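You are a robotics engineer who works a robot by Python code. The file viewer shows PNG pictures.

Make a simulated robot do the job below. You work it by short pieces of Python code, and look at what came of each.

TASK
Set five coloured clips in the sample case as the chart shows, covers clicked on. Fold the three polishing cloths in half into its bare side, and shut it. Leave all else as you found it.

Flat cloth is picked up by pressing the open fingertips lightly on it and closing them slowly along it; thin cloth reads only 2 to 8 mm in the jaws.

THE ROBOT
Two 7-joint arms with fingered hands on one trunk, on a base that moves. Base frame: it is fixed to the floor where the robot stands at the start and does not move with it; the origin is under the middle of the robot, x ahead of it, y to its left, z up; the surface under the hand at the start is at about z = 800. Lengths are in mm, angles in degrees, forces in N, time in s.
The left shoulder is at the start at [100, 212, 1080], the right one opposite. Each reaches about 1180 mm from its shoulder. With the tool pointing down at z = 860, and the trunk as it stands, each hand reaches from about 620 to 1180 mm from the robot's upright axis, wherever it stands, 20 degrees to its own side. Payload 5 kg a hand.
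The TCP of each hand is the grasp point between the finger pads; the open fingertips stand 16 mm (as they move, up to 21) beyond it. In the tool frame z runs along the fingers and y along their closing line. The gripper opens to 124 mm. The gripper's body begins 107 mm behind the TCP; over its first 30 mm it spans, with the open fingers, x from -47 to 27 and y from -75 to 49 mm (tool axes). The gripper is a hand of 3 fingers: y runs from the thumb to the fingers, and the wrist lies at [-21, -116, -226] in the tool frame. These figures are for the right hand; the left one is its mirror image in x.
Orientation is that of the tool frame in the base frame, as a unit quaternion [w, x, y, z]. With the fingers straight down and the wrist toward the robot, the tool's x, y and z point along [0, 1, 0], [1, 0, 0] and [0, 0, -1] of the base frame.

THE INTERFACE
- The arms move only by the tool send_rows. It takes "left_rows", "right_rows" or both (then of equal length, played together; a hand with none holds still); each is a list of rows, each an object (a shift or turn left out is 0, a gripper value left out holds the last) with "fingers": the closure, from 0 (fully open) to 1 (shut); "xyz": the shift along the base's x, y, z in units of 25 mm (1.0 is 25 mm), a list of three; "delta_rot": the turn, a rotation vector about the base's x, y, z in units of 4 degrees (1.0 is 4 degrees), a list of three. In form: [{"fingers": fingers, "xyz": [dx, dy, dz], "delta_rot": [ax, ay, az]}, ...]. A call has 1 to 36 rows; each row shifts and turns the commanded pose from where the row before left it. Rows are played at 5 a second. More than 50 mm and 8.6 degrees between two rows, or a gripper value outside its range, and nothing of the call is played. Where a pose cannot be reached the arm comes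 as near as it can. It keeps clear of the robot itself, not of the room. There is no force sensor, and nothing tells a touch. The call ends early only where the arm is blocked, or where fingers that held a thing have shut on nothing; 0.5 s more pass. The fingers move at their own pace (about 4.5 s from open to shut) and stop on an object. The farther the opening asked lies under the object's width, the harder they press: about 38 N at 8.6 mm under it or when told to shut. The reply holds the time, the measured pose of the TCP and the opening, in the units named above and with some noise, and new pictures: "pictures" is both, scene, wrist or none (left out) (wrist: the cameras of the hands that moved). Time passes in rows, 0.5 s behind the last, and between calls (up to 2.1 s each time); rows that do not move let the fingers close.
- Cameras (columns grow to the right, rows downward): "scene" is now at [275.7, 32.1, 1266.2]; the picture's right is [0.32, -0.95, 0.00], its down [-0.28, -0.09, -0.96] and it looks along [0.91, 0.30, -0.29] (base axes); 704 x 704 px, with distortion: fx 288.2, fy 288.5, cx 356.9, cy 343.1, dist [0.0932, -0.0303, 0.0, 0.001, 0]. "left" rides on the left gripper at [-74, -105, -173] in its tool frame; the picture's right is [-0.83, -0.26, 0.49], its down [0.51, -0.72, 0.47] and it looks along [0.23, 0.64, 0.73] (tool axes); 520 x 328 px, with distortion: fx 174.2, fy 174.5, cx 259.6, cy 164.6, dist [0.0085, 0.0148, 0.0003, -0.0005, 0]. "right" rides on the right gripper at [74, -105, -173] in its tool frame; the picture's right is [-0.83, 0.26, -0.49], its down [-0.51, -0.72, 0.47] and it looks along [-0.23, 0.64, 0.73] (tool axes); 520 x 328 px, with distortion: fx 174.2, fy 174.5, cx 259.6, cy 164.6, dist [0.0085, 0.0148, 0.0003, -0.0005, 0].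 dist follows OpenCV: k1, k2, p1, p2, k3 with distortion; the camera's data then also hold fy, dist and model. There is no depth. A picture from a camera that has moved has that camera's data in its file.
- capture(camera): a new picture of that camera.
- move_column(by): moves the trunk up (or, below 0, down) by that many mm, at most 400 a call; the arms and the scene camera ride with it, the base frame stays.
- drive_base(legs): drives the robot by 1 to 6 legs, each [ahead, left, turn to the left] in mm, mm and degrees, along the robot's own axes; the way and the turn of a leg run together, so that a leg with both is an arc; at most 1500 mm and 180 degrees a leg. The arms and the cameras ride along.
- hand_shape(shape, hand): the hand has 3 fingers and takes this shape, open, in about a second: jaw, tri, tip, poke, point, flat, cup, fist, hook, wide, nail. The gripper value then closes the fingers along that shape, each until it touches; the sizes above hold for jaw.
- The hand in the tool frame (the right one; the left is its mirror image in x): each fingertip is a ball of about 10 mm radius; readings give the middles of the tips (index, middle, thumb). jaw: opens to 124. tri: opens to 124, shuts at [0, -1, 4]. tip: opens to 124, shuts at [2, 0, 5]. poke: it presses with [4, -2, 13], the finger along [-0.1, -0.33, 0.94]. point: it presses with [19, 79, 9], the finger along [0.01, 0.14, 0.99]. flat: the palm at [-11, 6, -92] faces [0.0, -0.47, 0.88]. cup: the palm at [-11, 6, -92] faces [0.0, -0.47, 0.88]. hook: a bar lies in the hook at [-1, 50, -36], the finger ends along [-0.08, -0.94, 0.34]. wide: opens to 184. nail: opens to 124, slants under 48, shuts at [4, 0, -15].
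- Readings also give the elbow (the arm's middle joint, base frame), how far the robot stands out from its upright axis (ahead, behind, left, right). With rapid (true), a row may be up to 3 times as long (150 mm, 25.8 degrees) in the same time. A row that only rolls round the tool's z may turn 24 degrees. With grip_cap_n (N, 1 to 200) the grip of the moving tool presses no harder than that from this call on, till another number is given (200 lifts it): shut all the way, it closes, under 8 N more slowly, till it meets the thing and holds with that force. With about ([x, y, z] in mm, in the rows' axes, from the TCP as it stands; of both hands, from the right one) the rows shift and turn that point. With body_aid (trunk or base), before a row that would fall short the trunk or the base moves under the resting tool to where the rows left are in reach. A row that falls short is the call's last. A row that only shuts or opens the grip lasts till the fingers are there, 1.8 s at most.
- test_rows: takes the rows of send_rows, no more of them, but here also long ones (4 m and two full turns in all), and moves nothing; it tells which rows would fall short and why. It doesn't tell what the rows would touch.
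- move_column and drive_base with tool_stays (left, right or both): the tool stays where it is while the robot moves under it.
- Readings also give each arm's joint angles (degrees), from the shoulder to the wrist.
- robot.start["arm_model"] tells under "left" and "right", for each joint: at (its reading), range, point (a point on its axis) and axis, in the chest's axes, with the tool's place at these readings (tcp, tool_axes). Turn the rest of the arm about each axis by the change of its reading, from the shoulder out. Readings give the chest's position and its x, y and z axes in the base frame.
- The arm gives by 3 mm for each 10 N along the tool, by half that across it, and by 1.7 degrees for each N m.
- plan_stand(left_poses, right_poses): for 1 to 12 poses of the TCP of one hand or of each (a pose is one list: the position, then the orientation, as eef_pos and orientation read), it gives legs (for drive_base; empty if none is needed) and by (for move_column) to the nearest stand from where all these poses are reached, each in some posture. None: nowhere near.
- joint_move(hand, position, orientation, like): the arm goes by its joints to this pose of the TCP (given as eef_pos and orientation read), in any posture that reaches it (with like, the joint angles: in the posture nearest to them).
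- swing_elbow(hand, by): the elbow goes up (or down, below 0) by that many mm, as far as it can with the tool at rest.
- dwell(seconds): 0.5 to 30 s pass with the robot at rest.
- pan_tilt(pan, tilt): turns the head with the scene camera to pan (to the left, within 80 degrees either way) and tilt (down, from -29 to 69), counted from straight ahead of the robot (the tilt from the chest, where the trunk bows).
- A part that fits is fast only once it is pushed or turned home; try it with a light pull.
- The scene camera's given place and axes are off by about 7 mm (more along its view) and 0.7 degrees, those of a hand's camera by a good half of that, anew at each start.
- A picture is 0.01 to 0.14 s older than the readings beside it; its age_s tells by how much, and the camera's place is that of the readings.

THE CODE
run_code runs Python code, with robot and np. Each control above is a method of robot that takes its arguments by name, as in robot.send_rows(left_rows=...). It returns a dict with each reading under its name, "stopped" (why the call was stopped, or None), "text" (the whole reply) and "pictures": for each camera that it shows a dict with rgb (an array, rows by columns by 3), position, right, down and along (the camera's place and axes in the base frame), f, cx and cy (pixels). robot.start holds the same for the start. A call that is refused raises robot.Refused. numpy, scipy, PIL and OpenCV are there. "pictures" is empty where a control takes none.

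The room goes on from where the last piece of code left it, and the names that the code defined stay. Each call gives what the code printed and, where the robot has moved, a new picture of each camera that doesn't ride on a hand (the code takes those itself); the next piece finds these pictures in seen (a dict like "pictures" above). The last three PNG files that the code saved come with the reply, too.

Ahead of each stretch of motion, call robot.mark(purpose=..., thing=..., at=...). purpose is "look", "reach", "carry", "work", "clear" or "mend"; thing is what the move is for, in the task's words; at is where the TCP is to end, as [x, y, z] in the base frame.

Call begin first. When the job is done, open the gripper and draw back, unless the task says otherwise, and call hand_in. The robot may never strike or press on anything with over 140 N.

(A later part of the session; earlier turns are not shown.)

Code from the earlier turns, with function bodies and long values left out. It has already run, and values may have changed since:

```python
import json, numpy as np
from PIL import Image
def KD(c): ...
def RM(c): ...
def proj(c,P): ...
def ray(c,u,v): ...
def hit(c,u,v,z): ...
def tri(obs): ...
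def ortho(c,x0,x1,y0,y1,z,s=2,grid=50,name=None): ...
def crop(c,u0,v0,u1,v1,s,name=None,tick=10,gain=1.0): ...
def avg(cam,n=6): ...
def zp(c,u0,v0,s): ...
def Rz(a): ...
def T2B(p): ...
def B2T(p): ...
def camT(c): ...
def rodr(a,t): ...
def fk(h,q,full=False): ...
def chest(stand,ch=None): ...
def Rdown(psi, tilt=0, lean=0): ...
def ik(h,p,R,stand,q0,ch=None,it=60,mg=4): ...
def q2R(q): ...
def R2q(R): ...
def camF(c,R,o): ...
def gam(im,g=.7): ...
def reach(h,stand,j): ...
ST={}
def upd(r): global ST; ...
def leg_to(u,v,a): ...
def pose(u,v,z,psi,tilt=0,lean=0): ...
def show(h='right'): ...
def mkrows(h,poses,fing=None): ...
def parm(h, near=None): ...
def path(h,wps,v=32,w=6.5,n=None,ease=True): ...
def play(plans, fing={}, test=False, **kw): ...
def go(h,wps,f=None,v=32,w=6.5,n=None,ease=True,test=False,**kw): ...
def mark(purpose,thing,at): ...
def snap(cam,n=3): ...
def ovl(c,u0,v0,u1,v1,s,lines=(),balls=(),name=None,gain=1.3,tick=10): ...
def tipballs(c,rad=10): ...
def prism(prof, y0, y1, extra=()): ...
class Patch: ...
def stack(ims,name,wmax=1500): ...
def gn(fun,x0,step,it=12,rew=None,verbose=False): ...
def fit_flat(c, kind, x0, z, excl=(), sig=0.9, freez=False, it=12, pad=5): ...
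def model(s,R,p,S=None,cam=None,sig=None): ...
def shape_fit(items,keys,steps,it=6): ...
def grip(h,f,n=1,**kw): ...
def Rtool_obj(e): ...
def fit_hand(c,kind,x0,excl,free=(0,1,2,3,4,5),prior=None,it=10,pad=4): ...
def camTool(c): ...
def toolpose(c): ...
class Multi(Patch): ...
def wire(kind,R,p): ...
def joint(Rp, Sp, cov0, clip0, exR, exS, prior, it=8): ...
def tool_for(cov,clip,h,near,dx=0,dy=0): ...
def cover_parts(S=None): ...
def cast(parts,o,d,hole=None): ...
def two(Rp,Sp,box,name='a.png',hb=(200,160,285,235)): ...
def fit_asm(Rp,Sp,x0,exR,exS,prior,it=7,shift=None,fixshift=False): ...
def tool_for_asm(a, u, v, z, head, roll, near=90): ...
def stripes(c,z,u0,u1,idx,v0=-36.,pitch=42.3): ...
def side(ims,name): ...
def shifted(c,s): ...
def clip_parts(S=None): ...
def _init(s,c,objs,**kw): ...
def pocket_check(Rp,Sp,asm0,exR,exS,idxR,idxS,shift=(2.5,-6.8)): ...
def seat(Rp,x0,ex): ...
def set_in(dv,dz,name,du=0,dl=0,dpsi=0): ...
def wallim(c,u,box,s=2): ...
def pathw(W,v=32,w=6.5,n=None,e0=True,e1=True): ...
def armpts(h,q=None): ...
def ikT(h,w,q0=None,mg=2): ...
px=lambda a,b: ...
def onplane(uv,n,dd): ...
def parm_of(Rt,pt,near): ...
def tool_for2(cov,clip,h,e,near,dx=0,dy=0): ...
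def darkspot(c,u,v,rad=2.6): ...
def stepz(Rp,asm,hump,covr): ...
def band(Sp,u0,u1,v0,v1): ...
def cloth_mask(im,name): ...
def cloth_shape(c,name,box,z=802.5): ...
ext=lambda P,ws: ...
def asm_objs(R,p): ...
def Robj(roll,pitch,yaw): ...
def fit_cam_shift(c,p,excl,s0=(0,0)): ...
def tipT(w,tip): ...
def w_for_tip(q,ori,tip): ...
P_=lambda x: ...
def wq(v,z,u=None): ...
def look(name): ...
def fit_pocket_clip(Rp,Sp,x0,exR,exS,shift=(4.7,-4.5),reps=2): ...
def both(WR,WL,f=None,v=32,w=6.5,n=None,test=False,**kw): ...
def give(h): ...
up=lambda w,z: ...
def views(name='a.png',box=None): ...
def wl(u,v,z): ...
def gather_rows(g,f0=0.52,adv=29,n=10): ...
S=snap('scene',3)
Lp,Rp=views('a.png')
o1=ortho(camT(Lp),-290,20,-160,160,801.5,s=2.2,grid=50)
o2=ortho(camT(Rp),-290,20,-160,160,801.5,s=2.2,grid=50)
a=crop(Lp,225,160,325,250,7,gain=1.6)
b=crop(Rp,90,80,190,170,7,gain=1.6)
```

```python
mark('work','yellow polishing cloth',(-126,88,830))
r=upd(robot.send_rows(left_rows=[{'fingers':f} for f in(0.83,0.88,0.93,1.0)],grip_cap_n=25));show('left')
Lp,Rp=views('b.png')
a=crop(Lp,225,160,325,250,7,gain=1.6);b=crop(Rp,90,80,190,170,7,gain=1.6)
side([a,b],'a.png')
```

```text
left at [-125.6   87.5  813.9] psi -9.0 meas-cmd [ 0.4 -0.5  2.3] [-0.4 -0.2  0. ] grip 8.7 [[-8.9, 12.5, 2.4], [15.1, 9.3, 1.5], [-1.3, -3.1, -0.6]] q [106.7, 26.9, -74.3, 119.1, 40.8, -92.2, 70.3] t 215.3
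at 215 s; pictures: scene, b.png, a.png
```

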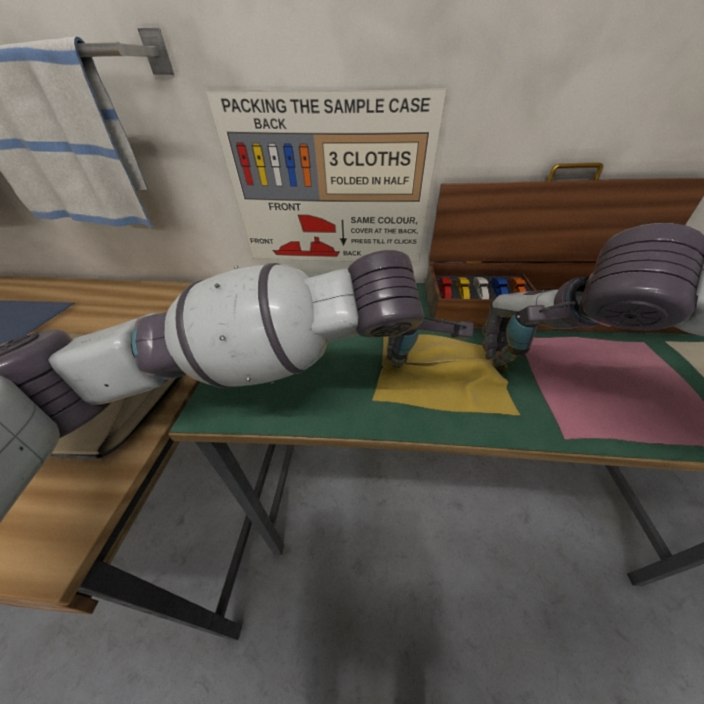

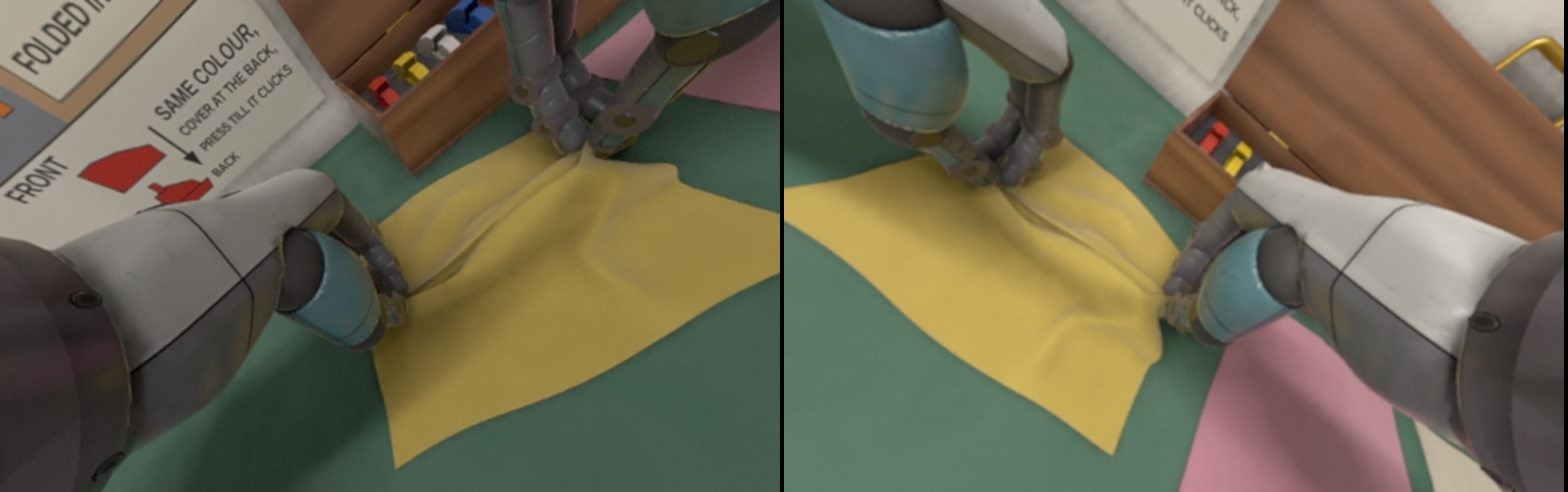

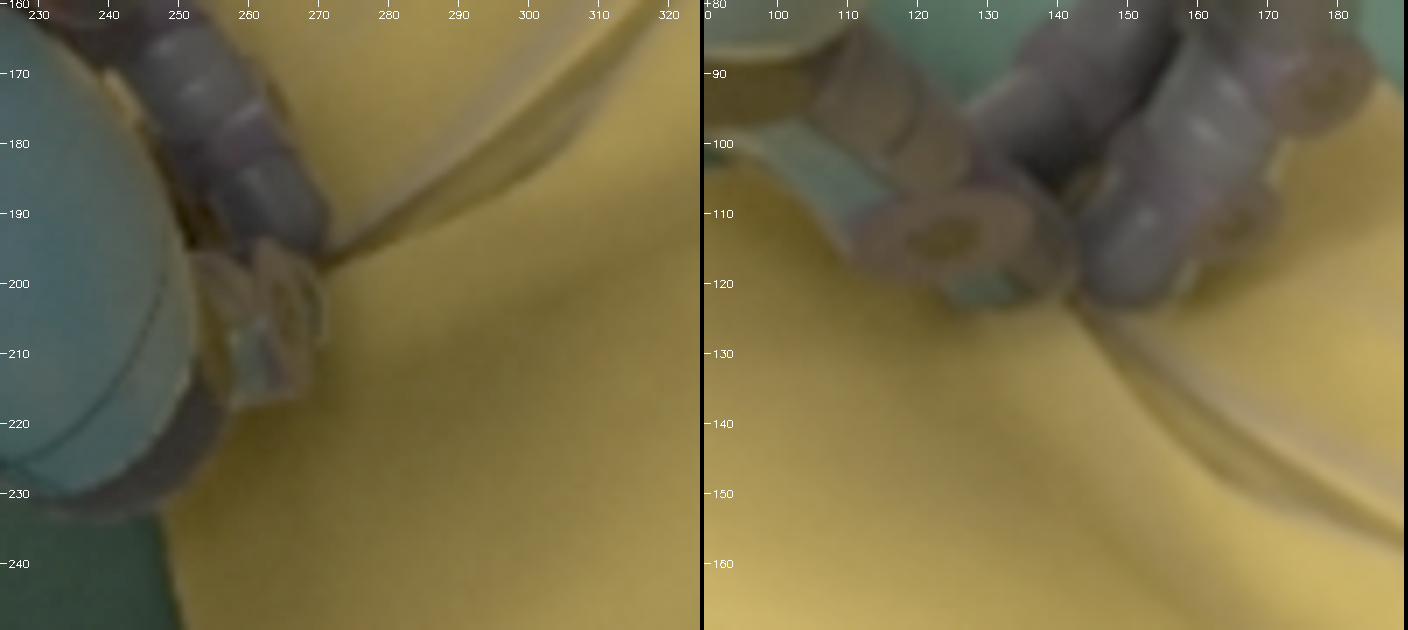

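```python
r=go('left',[(-126,88,829,-9,-.6,0)],n=4)
Lp,Rp=views('b.png')
o1=ortho(camT(Lp),-290,20,-160,160,801.5,s=2.2,grid=50);o2=ortho(camT(Rp),-290,20,-160,160,801.5,s=2.2,grid=50)
side([gam(o1,.8),gam(o2,.8)],'c.png')
a=crop(Lp,225,160,325,250,7,gain=1.6);b=crop(Rp,80,70,180,160,7,gain=1.6)
side([a,b],'a.png')
```

```text
left at [-125.6   87.2  829.3] psi -9.0 meas-cmd [ 0.4 -0.8  0.3] [-0.2 -0.   0. ] grip 3.0 [[-9.6, 11.0, 3.6], [15.6, 7.8, 3.5], [-0.7, -3.0, 1.3]] q [107.6, 26.6, -73.1, 119.2, 42.3, -93.5, 69.9] t 216.5
at 217 s; pictures: scene, b.png, c.png, a.png
```

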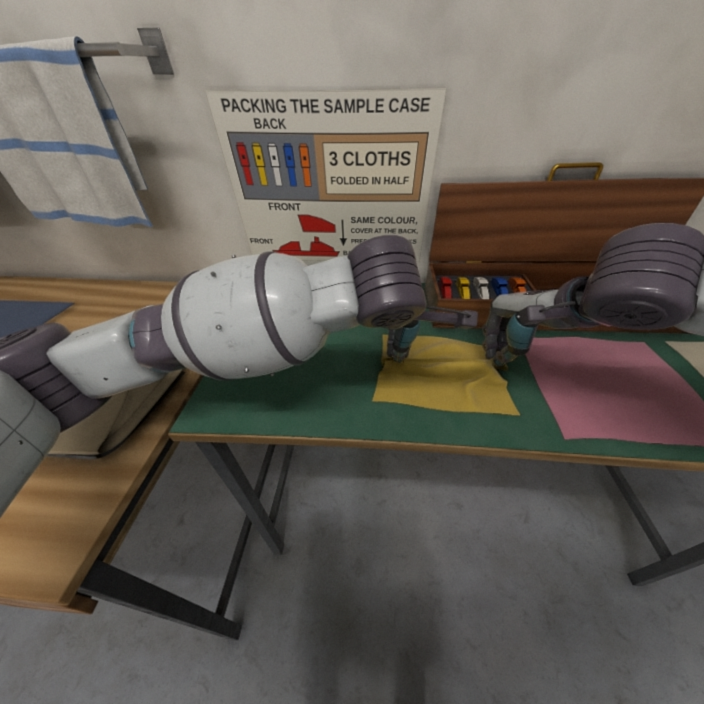

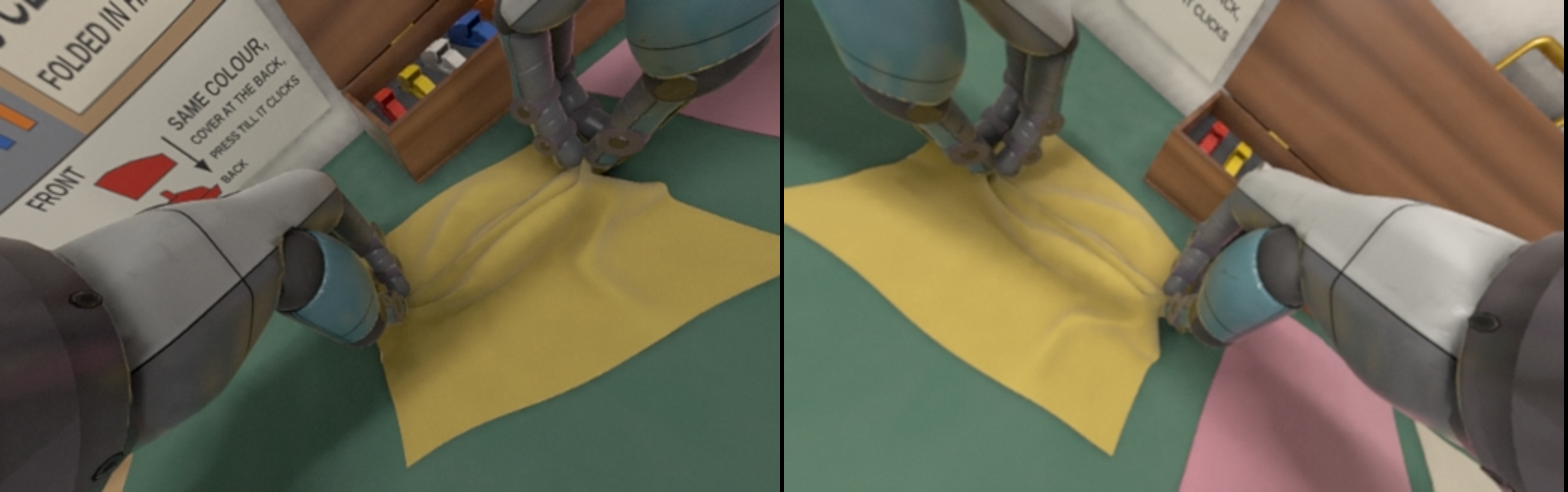

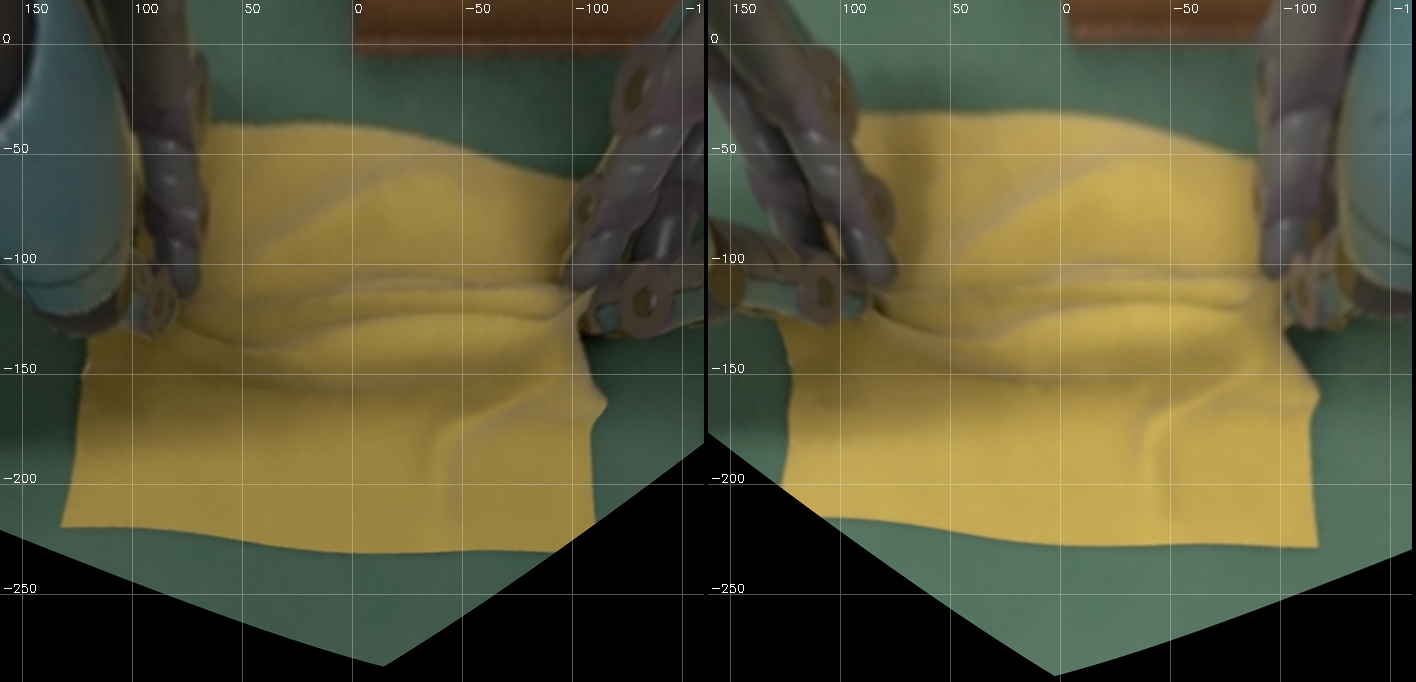

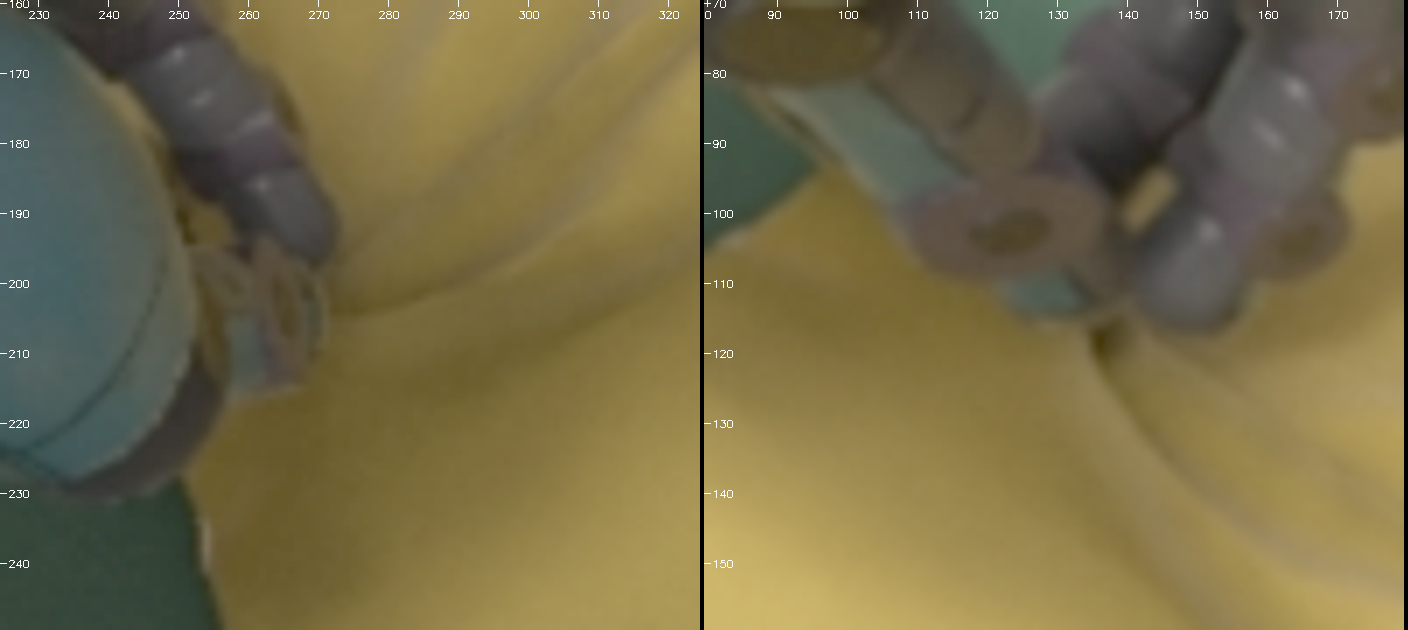

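```python
mark('work','yellow polishing cloth',(-126,-6,880))
r=both([(-126,-99,850,9,0,0),(-124,-97,880,9,0,0)],[(-126,87,848,-9,-.6,0),(-126,86,880,-9,-.6,0)],v=10)
Lp,Rp=views('b.png')
a=crop(Lp,225,160,325,250,7,gain=1.6);b=crop(Rp,80,70,180,160,7,gain=1.6)
side([a,b],'a.png')
```

```text
right at [-123.8  -97.   879.5] psi 9.1 meas-cmd [ 0.2  0.  -0.5] [ 0.2  0.  -0.1] grip 3.8 [[7.5, 11.5, 3.1], [-15.3, 5.9, 2.8], [1.0, -6.3, 0.8]] q [132.6, 70.6, -93.2, 128.5, 62.6, -69.3, 58.0] t 218.4
left at [-125.9   85.7  880.6] psi -9.0 meas-cmd [ 0.1 -0.3  0.6] [-0.2 -0.   0. ] grip 1.5 [[-9.1, 9.9, 3.7], [14.7, 7.3, 3.8], [-0.2, -3.1, 1.7]] q [111.1, 25.5, -70.2, 119.1, 46.8, -96.6, 69.3] t 218.4
at 218 s; pictures: scene, b.png, a.png
```

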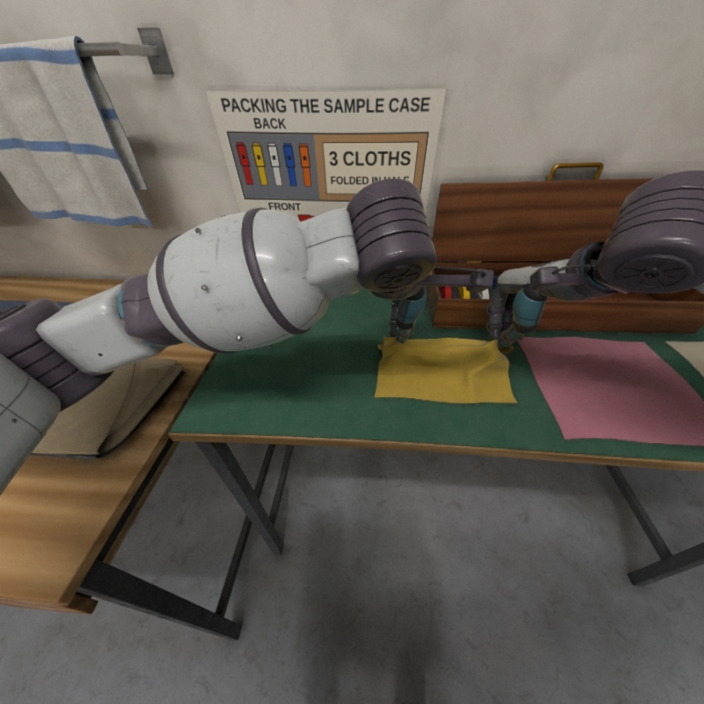

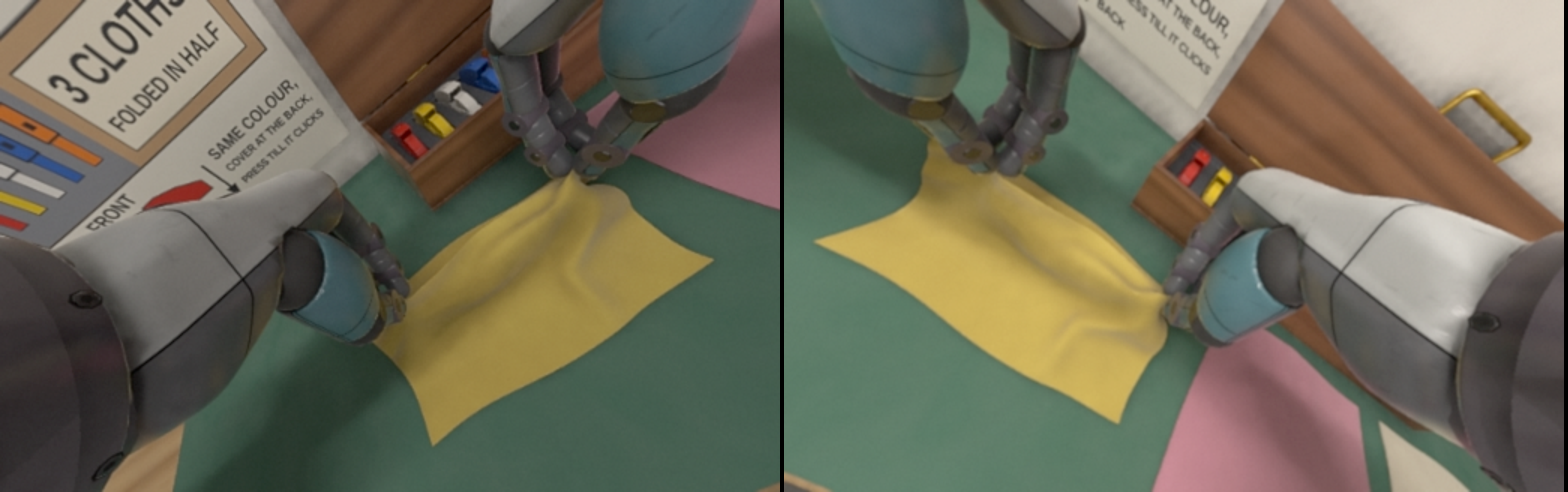

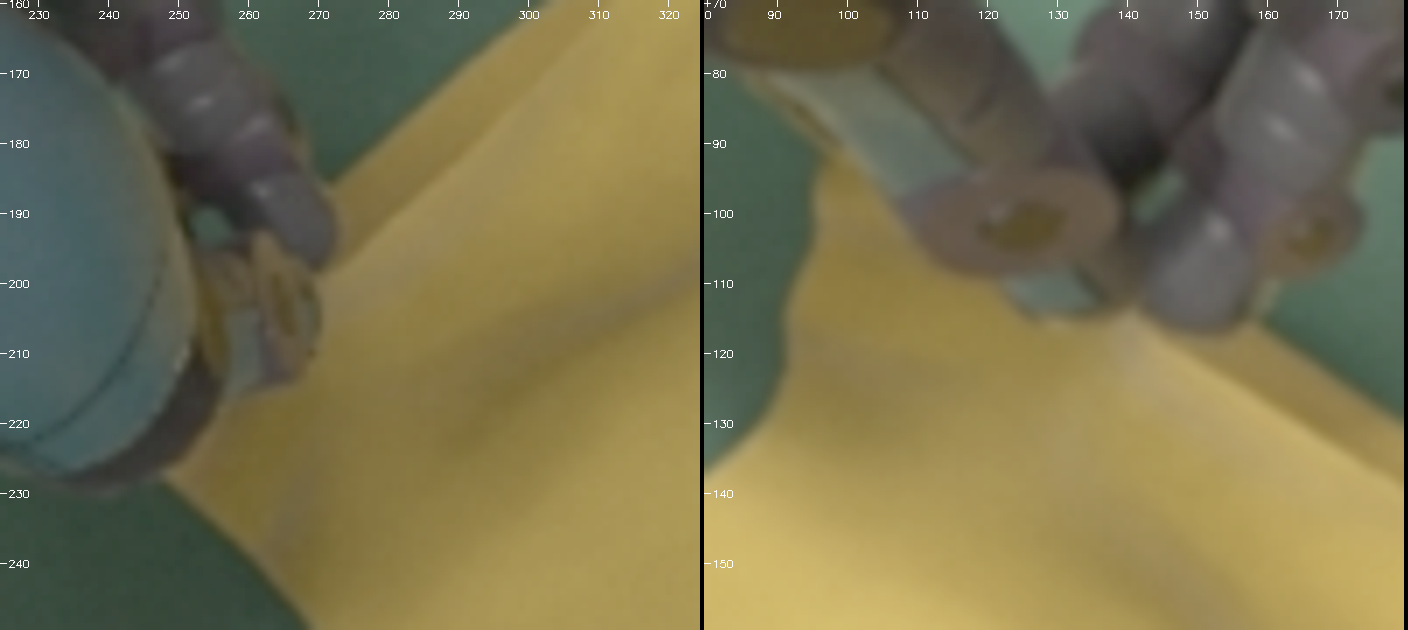

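```python
S=snap('scene',3)
o1=ortho(camT(Lp),-290,20,-160,160,801.5,s=2.2,grid=50);o2=ortho(camT(Rp),-290,20,-160,160,801.5,s=2.2,grid=50)
side([gam(o1,.8),gam(o2,.8)],'c.png')
crop(S,360,300,540,420,8,'a.png',gain=1.3)
am=robot.start['arm_model']['left'];print(am.keys() if isinstance(am,dict) else am)
print([j['range'] for j in am['joints']] if 'joints' in am else am)
```

```text
dict_keys(['at', 'range', 'point', 'axis', 'slides', 'tcp', 'tool_axes'])
{'at': [120.83, 70.43, -45.75, 109.21, 78.46, -97.47, 32.91], 'range': [[-66.0, 170.0], [-23.0, 147.0], [-147.0, 147.0], [2.0, 144.0], [-164.0, 164.0], [-115.0, 115.0], [-172.0, 172.0]], 'point': [[20.0, 127.9, 0.0], [20.0, 211.7, 0.0], [61.3, 347.0, 24.6], [165.6, 653.9, 116.1], [194.2, 607.2, 251.2], [228.7, 446.1, 502.2], [281.4, 446.2, 486.6]], 'axis': [[0.0, -1.0, 0.0], [-0.5126, 0.0, 0.8587], [-0.2876, -0.9422, -0.1717], [0.9317, -0.2337, -0.2781], [-0.1149, 0.5365, -0.836], [-0.1513, -0.8412, -0.5191], [-0.9585, -0.0034, 0.2849]], 'slides': [False, False, False, False, False, False, False], 'tcp': [455.9, 425.4, 389.7], 'tool_axes': [[-0.0042, 1.0, -0.002], [0.8044, 0.0046, 0.594], [0.594, 0.0009, -0.8044]]}
at 218 s; pictures: c.png, a.png
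```

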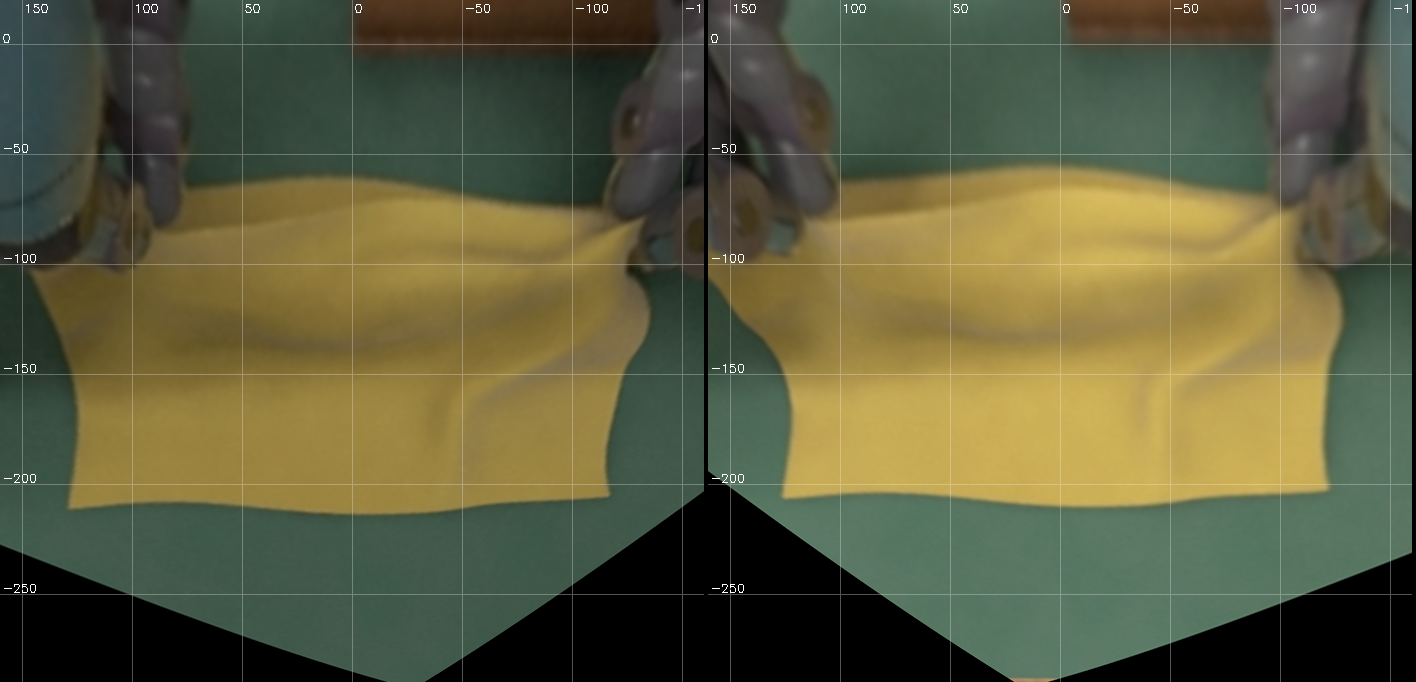

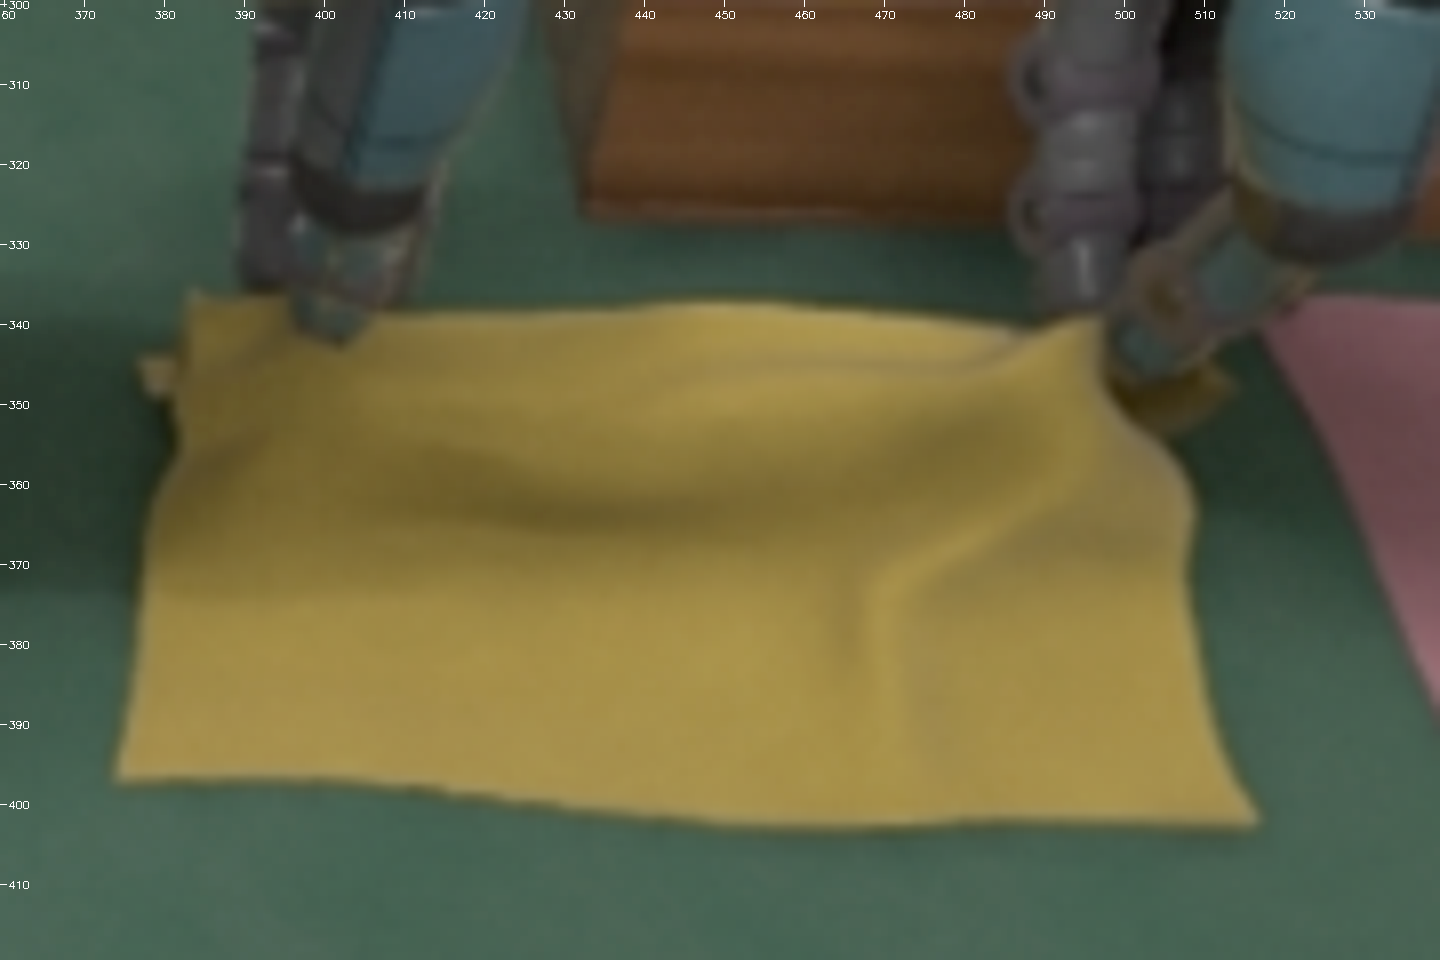

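```python
mark('work','yellow polishing cloth',(-125,-6,1010))
r=both([(-124,-97,940,9,0,0),(-124,-97,1010,9,0,0)],[(-126,86,940,-9,-.6,0),(-126,86,1010,-9,-.6,0)],v=14)
Lp,Rp=views('b.png')
S=snap('scene',3)
crop(S,350,220,550,380,7,'a.png',gain=1.3)
```

```text
right at [-123.9  -96.8 1009.2] psi 9.1 meas-cmd [ 0.1  0.2 -0.8] [ 0.2  0.  -0.1] grip 3.8 [[7.5, 11.5, 3.1], [-15.3, 5.9, 2.8], [1.0, -6.3, 0.8]] q [143.8, 68.5, -88.1, 124.9, 76.6, -78.1, 52.8] t 221.3
left at [-126.2   85.3 1010.1] psi -9.0 meas-cmd [-0.2 -0.7  0.1] [-0.2 -0.2  0. ] grip 1.5 [[-9.1, 9.9, 3.7], [14.7, 7.3, 3.8], [-0.2, -3.1, 1.7]] q [123.3, 24.0, -66.2, 115.8, 59.6, -100.8, 69.1] t 221.3
at 222 s; pictures: scene, b.png, a.png
```

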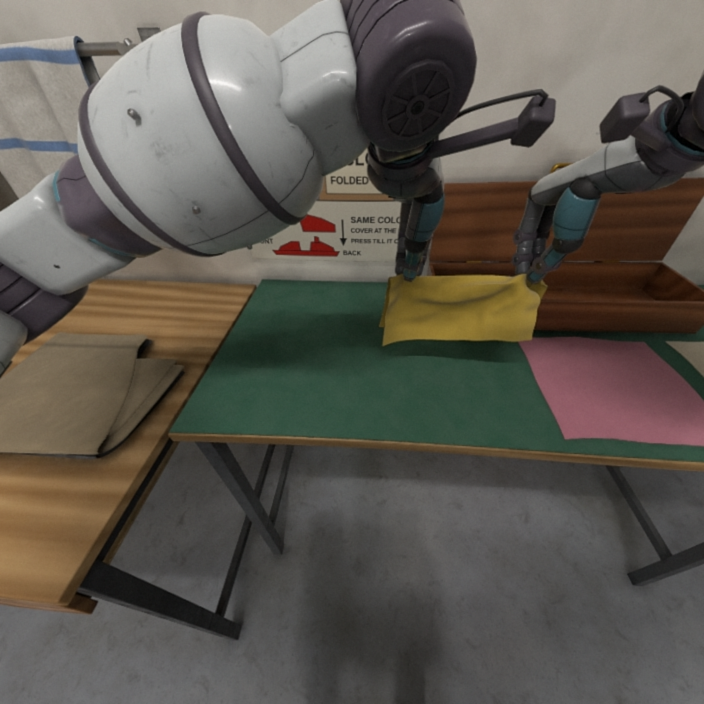

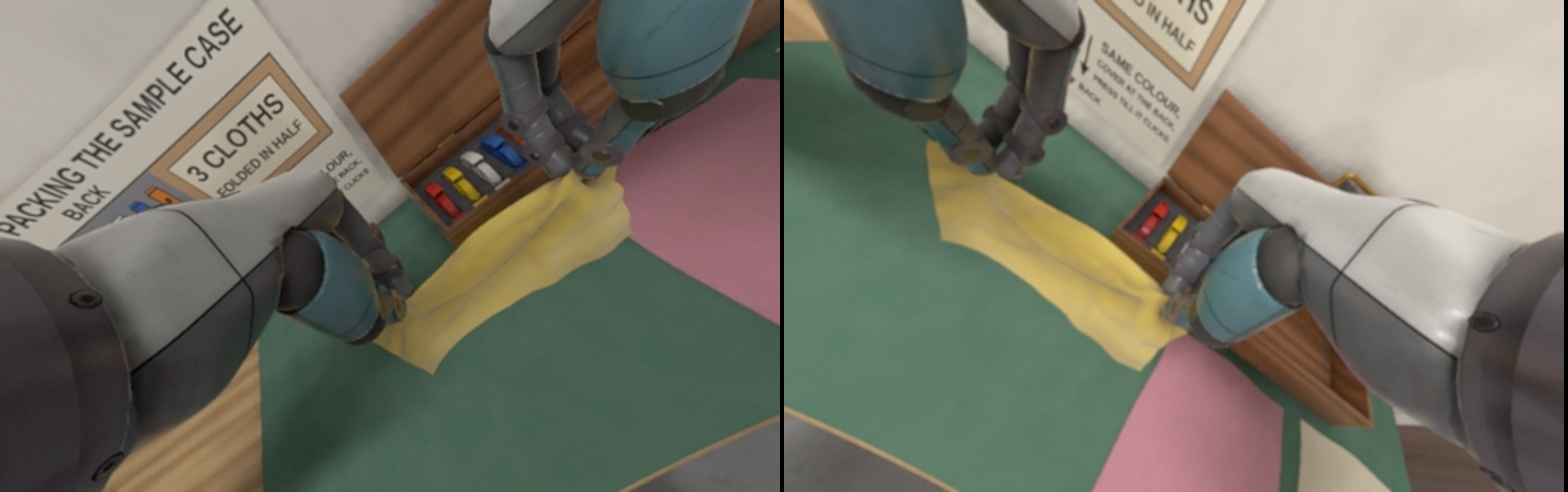

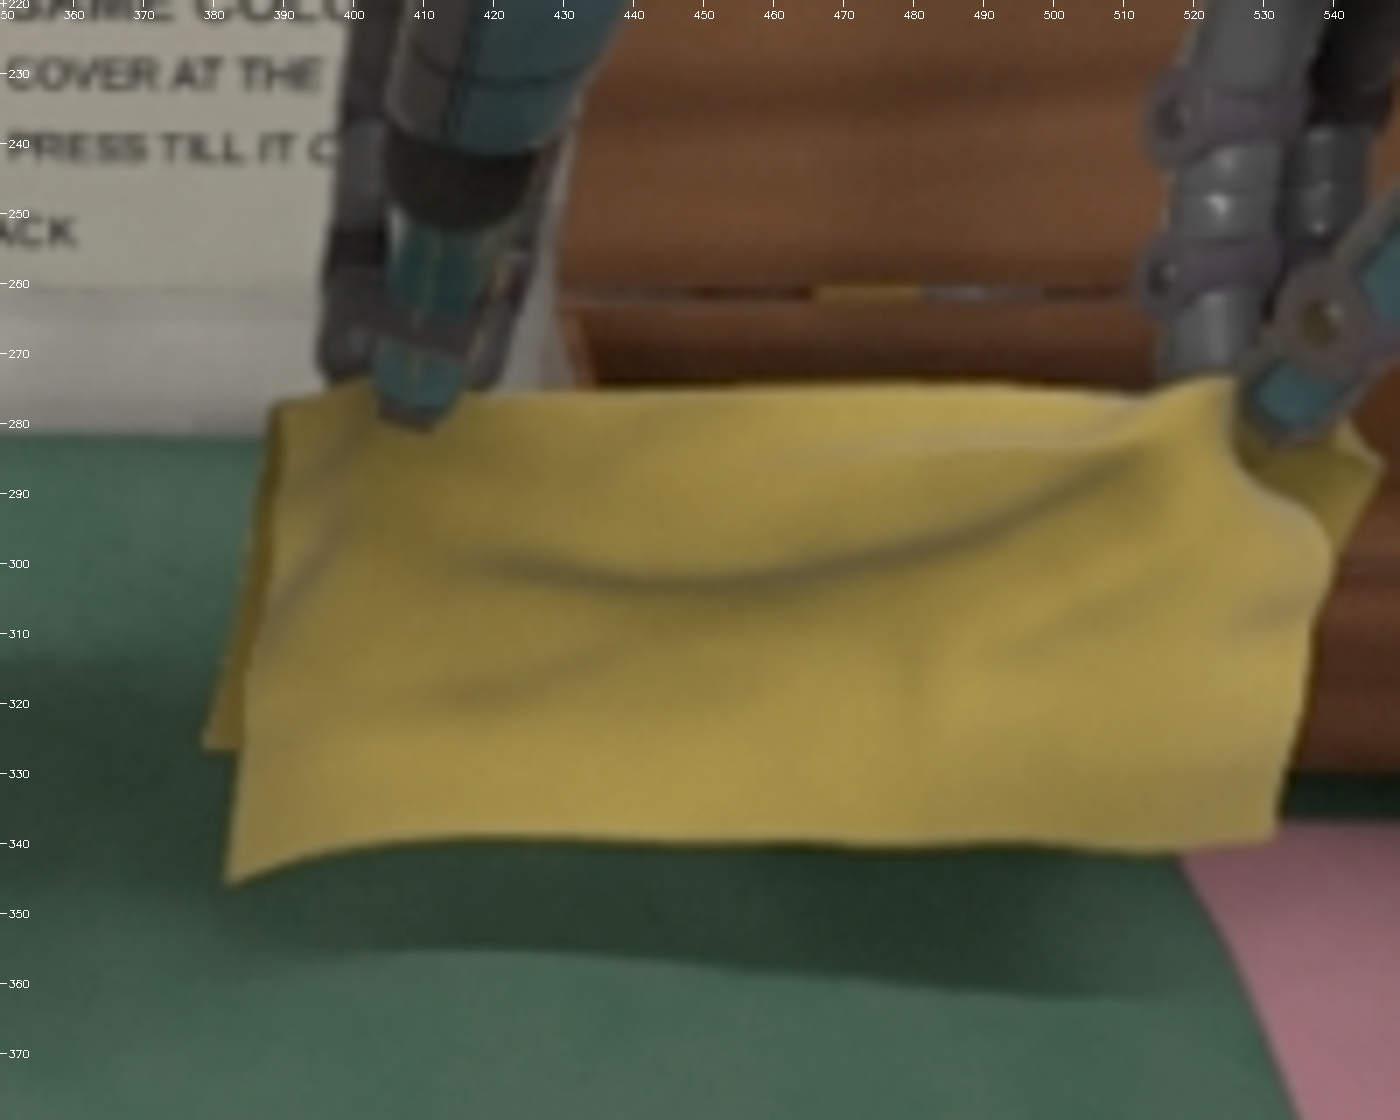

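```python
LT,RT,STc=camT(Lp),camT(Rp),camT(S)
def tr(*obs):
    A=np.zeros((3,3));b=np.zeros(3)
    for c,(u,v) in obs:
        d=ray(c,u,v);d=d/np.linalg.norm(d);M=np.eye(3)-np.outer(d,d);A+=M;b+=M@np.array(c['position'])
    p=np.linalg.solve(A,b);return p.round(1),[ (proj(c,p)[0]-uv).round(1).tolist() for c,uv in obs]
f=lambda x,y:(x/1.5-.17,y/1.5-.17)
print('NL',tr((LT,f(433,373)),(RT,f(941-784,239)),(STc,(381.5,345.5))))
print('NR',tr((LT,f(630,237)),(RT,f(1143-784,370)),(STc,(531.5,339))))
print('crest L',tr((RT,f(928-784,141)),(STc,(388.5,277))))
for nm,uv in(('FL',(378.5,326)),('NL',(381.5,345.5)),('crestL',(388.5,277)),('mid low',(460,340)),('mid top',(460,274))):
    d=ray(STc,*uv);o=STc['position']
    print(nm,[ (o+d*(u-o[0])/d[0]).round(0).tolist() for u in(-135,-122,-110)])
print(STc['position'])
```

```text
NL (array([-143.6,  119.9,  860.7]), [[-0.8, -0.6], [-0.6, 1.0], [0.0, -0.1]])
NR (array([-148.2, -128.6,  892.4]), [[0.0, -4.3], [-3.3, 0.5], [0.2, 0.8]])
crest L (array([-132.9,  116.8,  995.3]), [[-0.1, -0.5], [0.2, 0.3]])
FL [[-135.0, 128.0, 899.0], [-122.0, 127.0, 889.0], [-110.0, 127.0, 880.0]]
NL [[-135.0, 120.0, 853.0], [-122.0, 119.0, 841.0], [-110.0, 118.0, 830.0]]
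crestL [[-135.0, 117.0, 997.0], [-122.0, 116.0, 990.0], [-110.0, 116.0, 983.0]]
mid low [[-135.0, -20.0, 874.0], [-122.0, -25.0, 863.0], [-110.0, -30.0, 853.0]]
mid top [[-135.0, 11.0, 1005.0], [-122.0, 7.0, 998.0], [-110.0, 3.0, 991.0]]
[-540.20409221  140.39055796 1222.3       ]
at 222 s; pictures: none, as the robot has not moved
```

```python
for k,v in list(globals().items()):
    if isinstance(v,dict) and 'rgb' in v and v['rgb'].shape[0]==704:
        c=camT(v);print(k,np.round(c['position']),np.round(np.degrees(np.arctan2(c['along'][1],c['along'][0]))),np.round(np.degrees(np.arcsin(-c['along'][2]))))
print({k:v for k,v in ST.items() if 'joint' not in k})
```

```text
S0 [-519. -336. 1266.] 7.0 17.0
S1 [-538. -300. 1235.] 30.0 35.0
S2 [-587. -275. 1209.] 66.0 52.0
S3 [-541.  141. 1224.] 4.0 42.0
S4 [-541.  140. 1226.] 4.0 42.0
S5 [-541.  140. 1225.] 4.0 42.0
S6 [-542.  140. 1226.] 4.0 42.0
S7 [-541.  140. 1225.] 4.0 42.0
S7a [-542.  140. 1226.] 4.0 42.0
S8 [-540.  140. 1223.] 4.0 42.0
cS [-1297.   -65.  1224.] -8.0 42.0
S9 [-540.  140. 1223.] 4.0 42.0
S10 [-541.  140. 1223.] 4.0 42.0
S11 [-541.  140. 1224.] 4.0 42.0
S12 [-540.  141. 1223.] 4.0 42.0
S13 [-540.  140. 1223.] 4.0 42.0
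S14 [-541.  140. 1224.] 4.0 42.0
S15 [-542.  140. 1224.] 4.0 42.0
S16 [-541.  141. 1224.] 4.0 42.0
S17 [-541.  140. 1224.] 4.0 42.0
S18 [-541.  140. 1223.] 4.0 42.0
S19 [-541.  141. 1224.] 4.0 42.0
S20 [-541.  140. 1224.] 4.0 42.0
S21 [-540.  140. 1223.] 4.0 42.0
S22 [-543.  140. 1224.] 4.0 42.0
S23 [-541.  140. 1223.] 4.0 42.0
S24 [-541.  140. 1223.] 4.0 42.0
S25 [-541.  140. 1223.] 4.0 42.0
S26 [-541.  141. 1223.] 4.0 42.0
S27 [-540.  141. 1223.] 4.0 42.0
S28 [-541.  140. 1224.] 4.0 42.0
S29 [-541.  141. 1225.] 4.0 42.0
S30 [-541.  140. 1225.] 4.0 42.0
S31 [-542.  140. 1225.] 4.0 42.0
S32 [-544.  140. 1224.] 4.0 42.0
S33 [-541.  140. 1224.] 4.0 42.0
S34 [-541.  140. 1225.] 4.0 42.0
Sx [-541.  141. 1224.] 4.0 42.0
S40 [-540.  141. 1222.] 4.0 42.0
S41 [-541.  140. 1223.] 4.0 42.0
S42 [-540.  140. 1223.] 4.0 42.0
S43 [-541.  140. 1225.] 4.0 42.0
S44 [-541.  140. 1225.] 4.0 42.0
S45 [-541.  140. 1225.] 4.0 42.0
S46 [-543.  140. 1226.] 4.0 42.0
Sp [-544.  140. 1226.] 4.0 42.0
S47 [-541.  140. 1225.] 4.0 42.0
S48 [-541.  140. 1225.] 4.0 42.0
S49 [-544.  140. 1226.] 4.0 42.0
S50 [-541.  140. 1224.] 4.0 42.0
S51 [-541.  140. 1224.] 4.0 42.0
S52 [-541.  140. 1225.] 4.0 42.0
S53 [-541.  140. 1225.] 4.0 42.0
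S54 [-541.  140. 1225.] 4.0 42.0
S55 [-540.  140. 1224.] 4.0 42.0
S56 [-540.  140. 1223.] 4.0 42.0
S57 [-543.  140. 1224.] 4.0 42.0
S58 [-541.  140. 1225.] 4.0 42.0
S59 [-540.  140. 1223.] 4.0 42.0
S60 [-540.  140. 1223.] 4.0 42.0
S61 [-541.  140. 1224.] 4.0 42.0
cS2 [-1295.   -71.  1227.] -8.0 42.0
S62 [-541.  141. 1224.] 4.0 42.0
S63 [-541.  140. 1224.] 4.0 42.0
S64 [-542.  140. 1224.] 4.0 42.0
S65 [-541.  140. 1224.] 4.0 42.0
S66 [-541.  140. 1224.] 4.0 42.0
S67 [-541.  140. 1223.] 4.0 42.0
S68 [-540.  141. 1223.] 4.0 42.0
S71 [-542.  140. 1225.] 4.0 42.0
S72 [-542.  141. 1224.] 4.0 42.0
S73 [-540.  140. 1223.] 4.0 42.0
S74 [-541.  140. 1223.] 4.0 42.0
S75 [-541.  140. 1223.] 4.0 42.0
S76 [-541.  140. 1223.] 4.0 42.0
S77 [-540.  140. 1222.] 4.0 42.0
S78 [-540.  140. 1222.] 4.0 42.0
S81 [-541.  140. 1223.] 4.0 42.0
S82 [-540.  140. 1223.] 4.0 42.0
S [-540.  140. 1222.] 4.0 42.0
STc [-1296.   -66.  1222.] -8.0 42.0
{'stopped': None, 't': 221.3, 'left_eef_pos': [575.7, 523.7, 1010.1], 'left_orientation': [0.006, 0.691, 0.723, 0.004], 'left_grip_width': 1.5, 'left_shape': 'jaw', 'left_fingertips': [[-9.1, 9.9, 3.7], [14.7, 7.3, 3.8], [-0.2, -3.1, 1.7]], 'left_elbow': [331.0, 932.1, 1067.9], 'right_eef_pos': [614.6, 345.8, 1009.2], 'right_orientation': [-0.001, 0.569, 0.823, -0.001], 'right_grip_width': 3.8, 'right_shape': 'jaw', 'right_fingertips': [[7.5, 11.5, 3.1], [-15.3, 5.9, 2.8], [1.0, -6.3, 0.8]], 'right_elbow': [356.8, -119.0, 1142.0], 'trunk travel left (down, up)': [-268.0, 296.0], 'robot x, y, heading': [-99.5, 424.0, 15.3], 'stands out': [740.0, 300.0, 460.0, 720.0], 'chest position': [-19.6, 445.7, 1090.8], 'chest axes': [[0.7752, 0.2118, -0.5951], [-0.2635, 0.9646, 0.0], [0.5741, 0.1568, 0.8036]], 'head pan, tilt': [0.0, 42.0], 'stopped in row 4 (left hand)':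 'the held thing left the tool; the commanded pose is now the measured one', 'taken': '', 'stopped in row 5 (left hand)': 'the held thing left the tool; the commanded pose is now the measured one'}
at 222 s; pictures: none, as the robot has not moved
```

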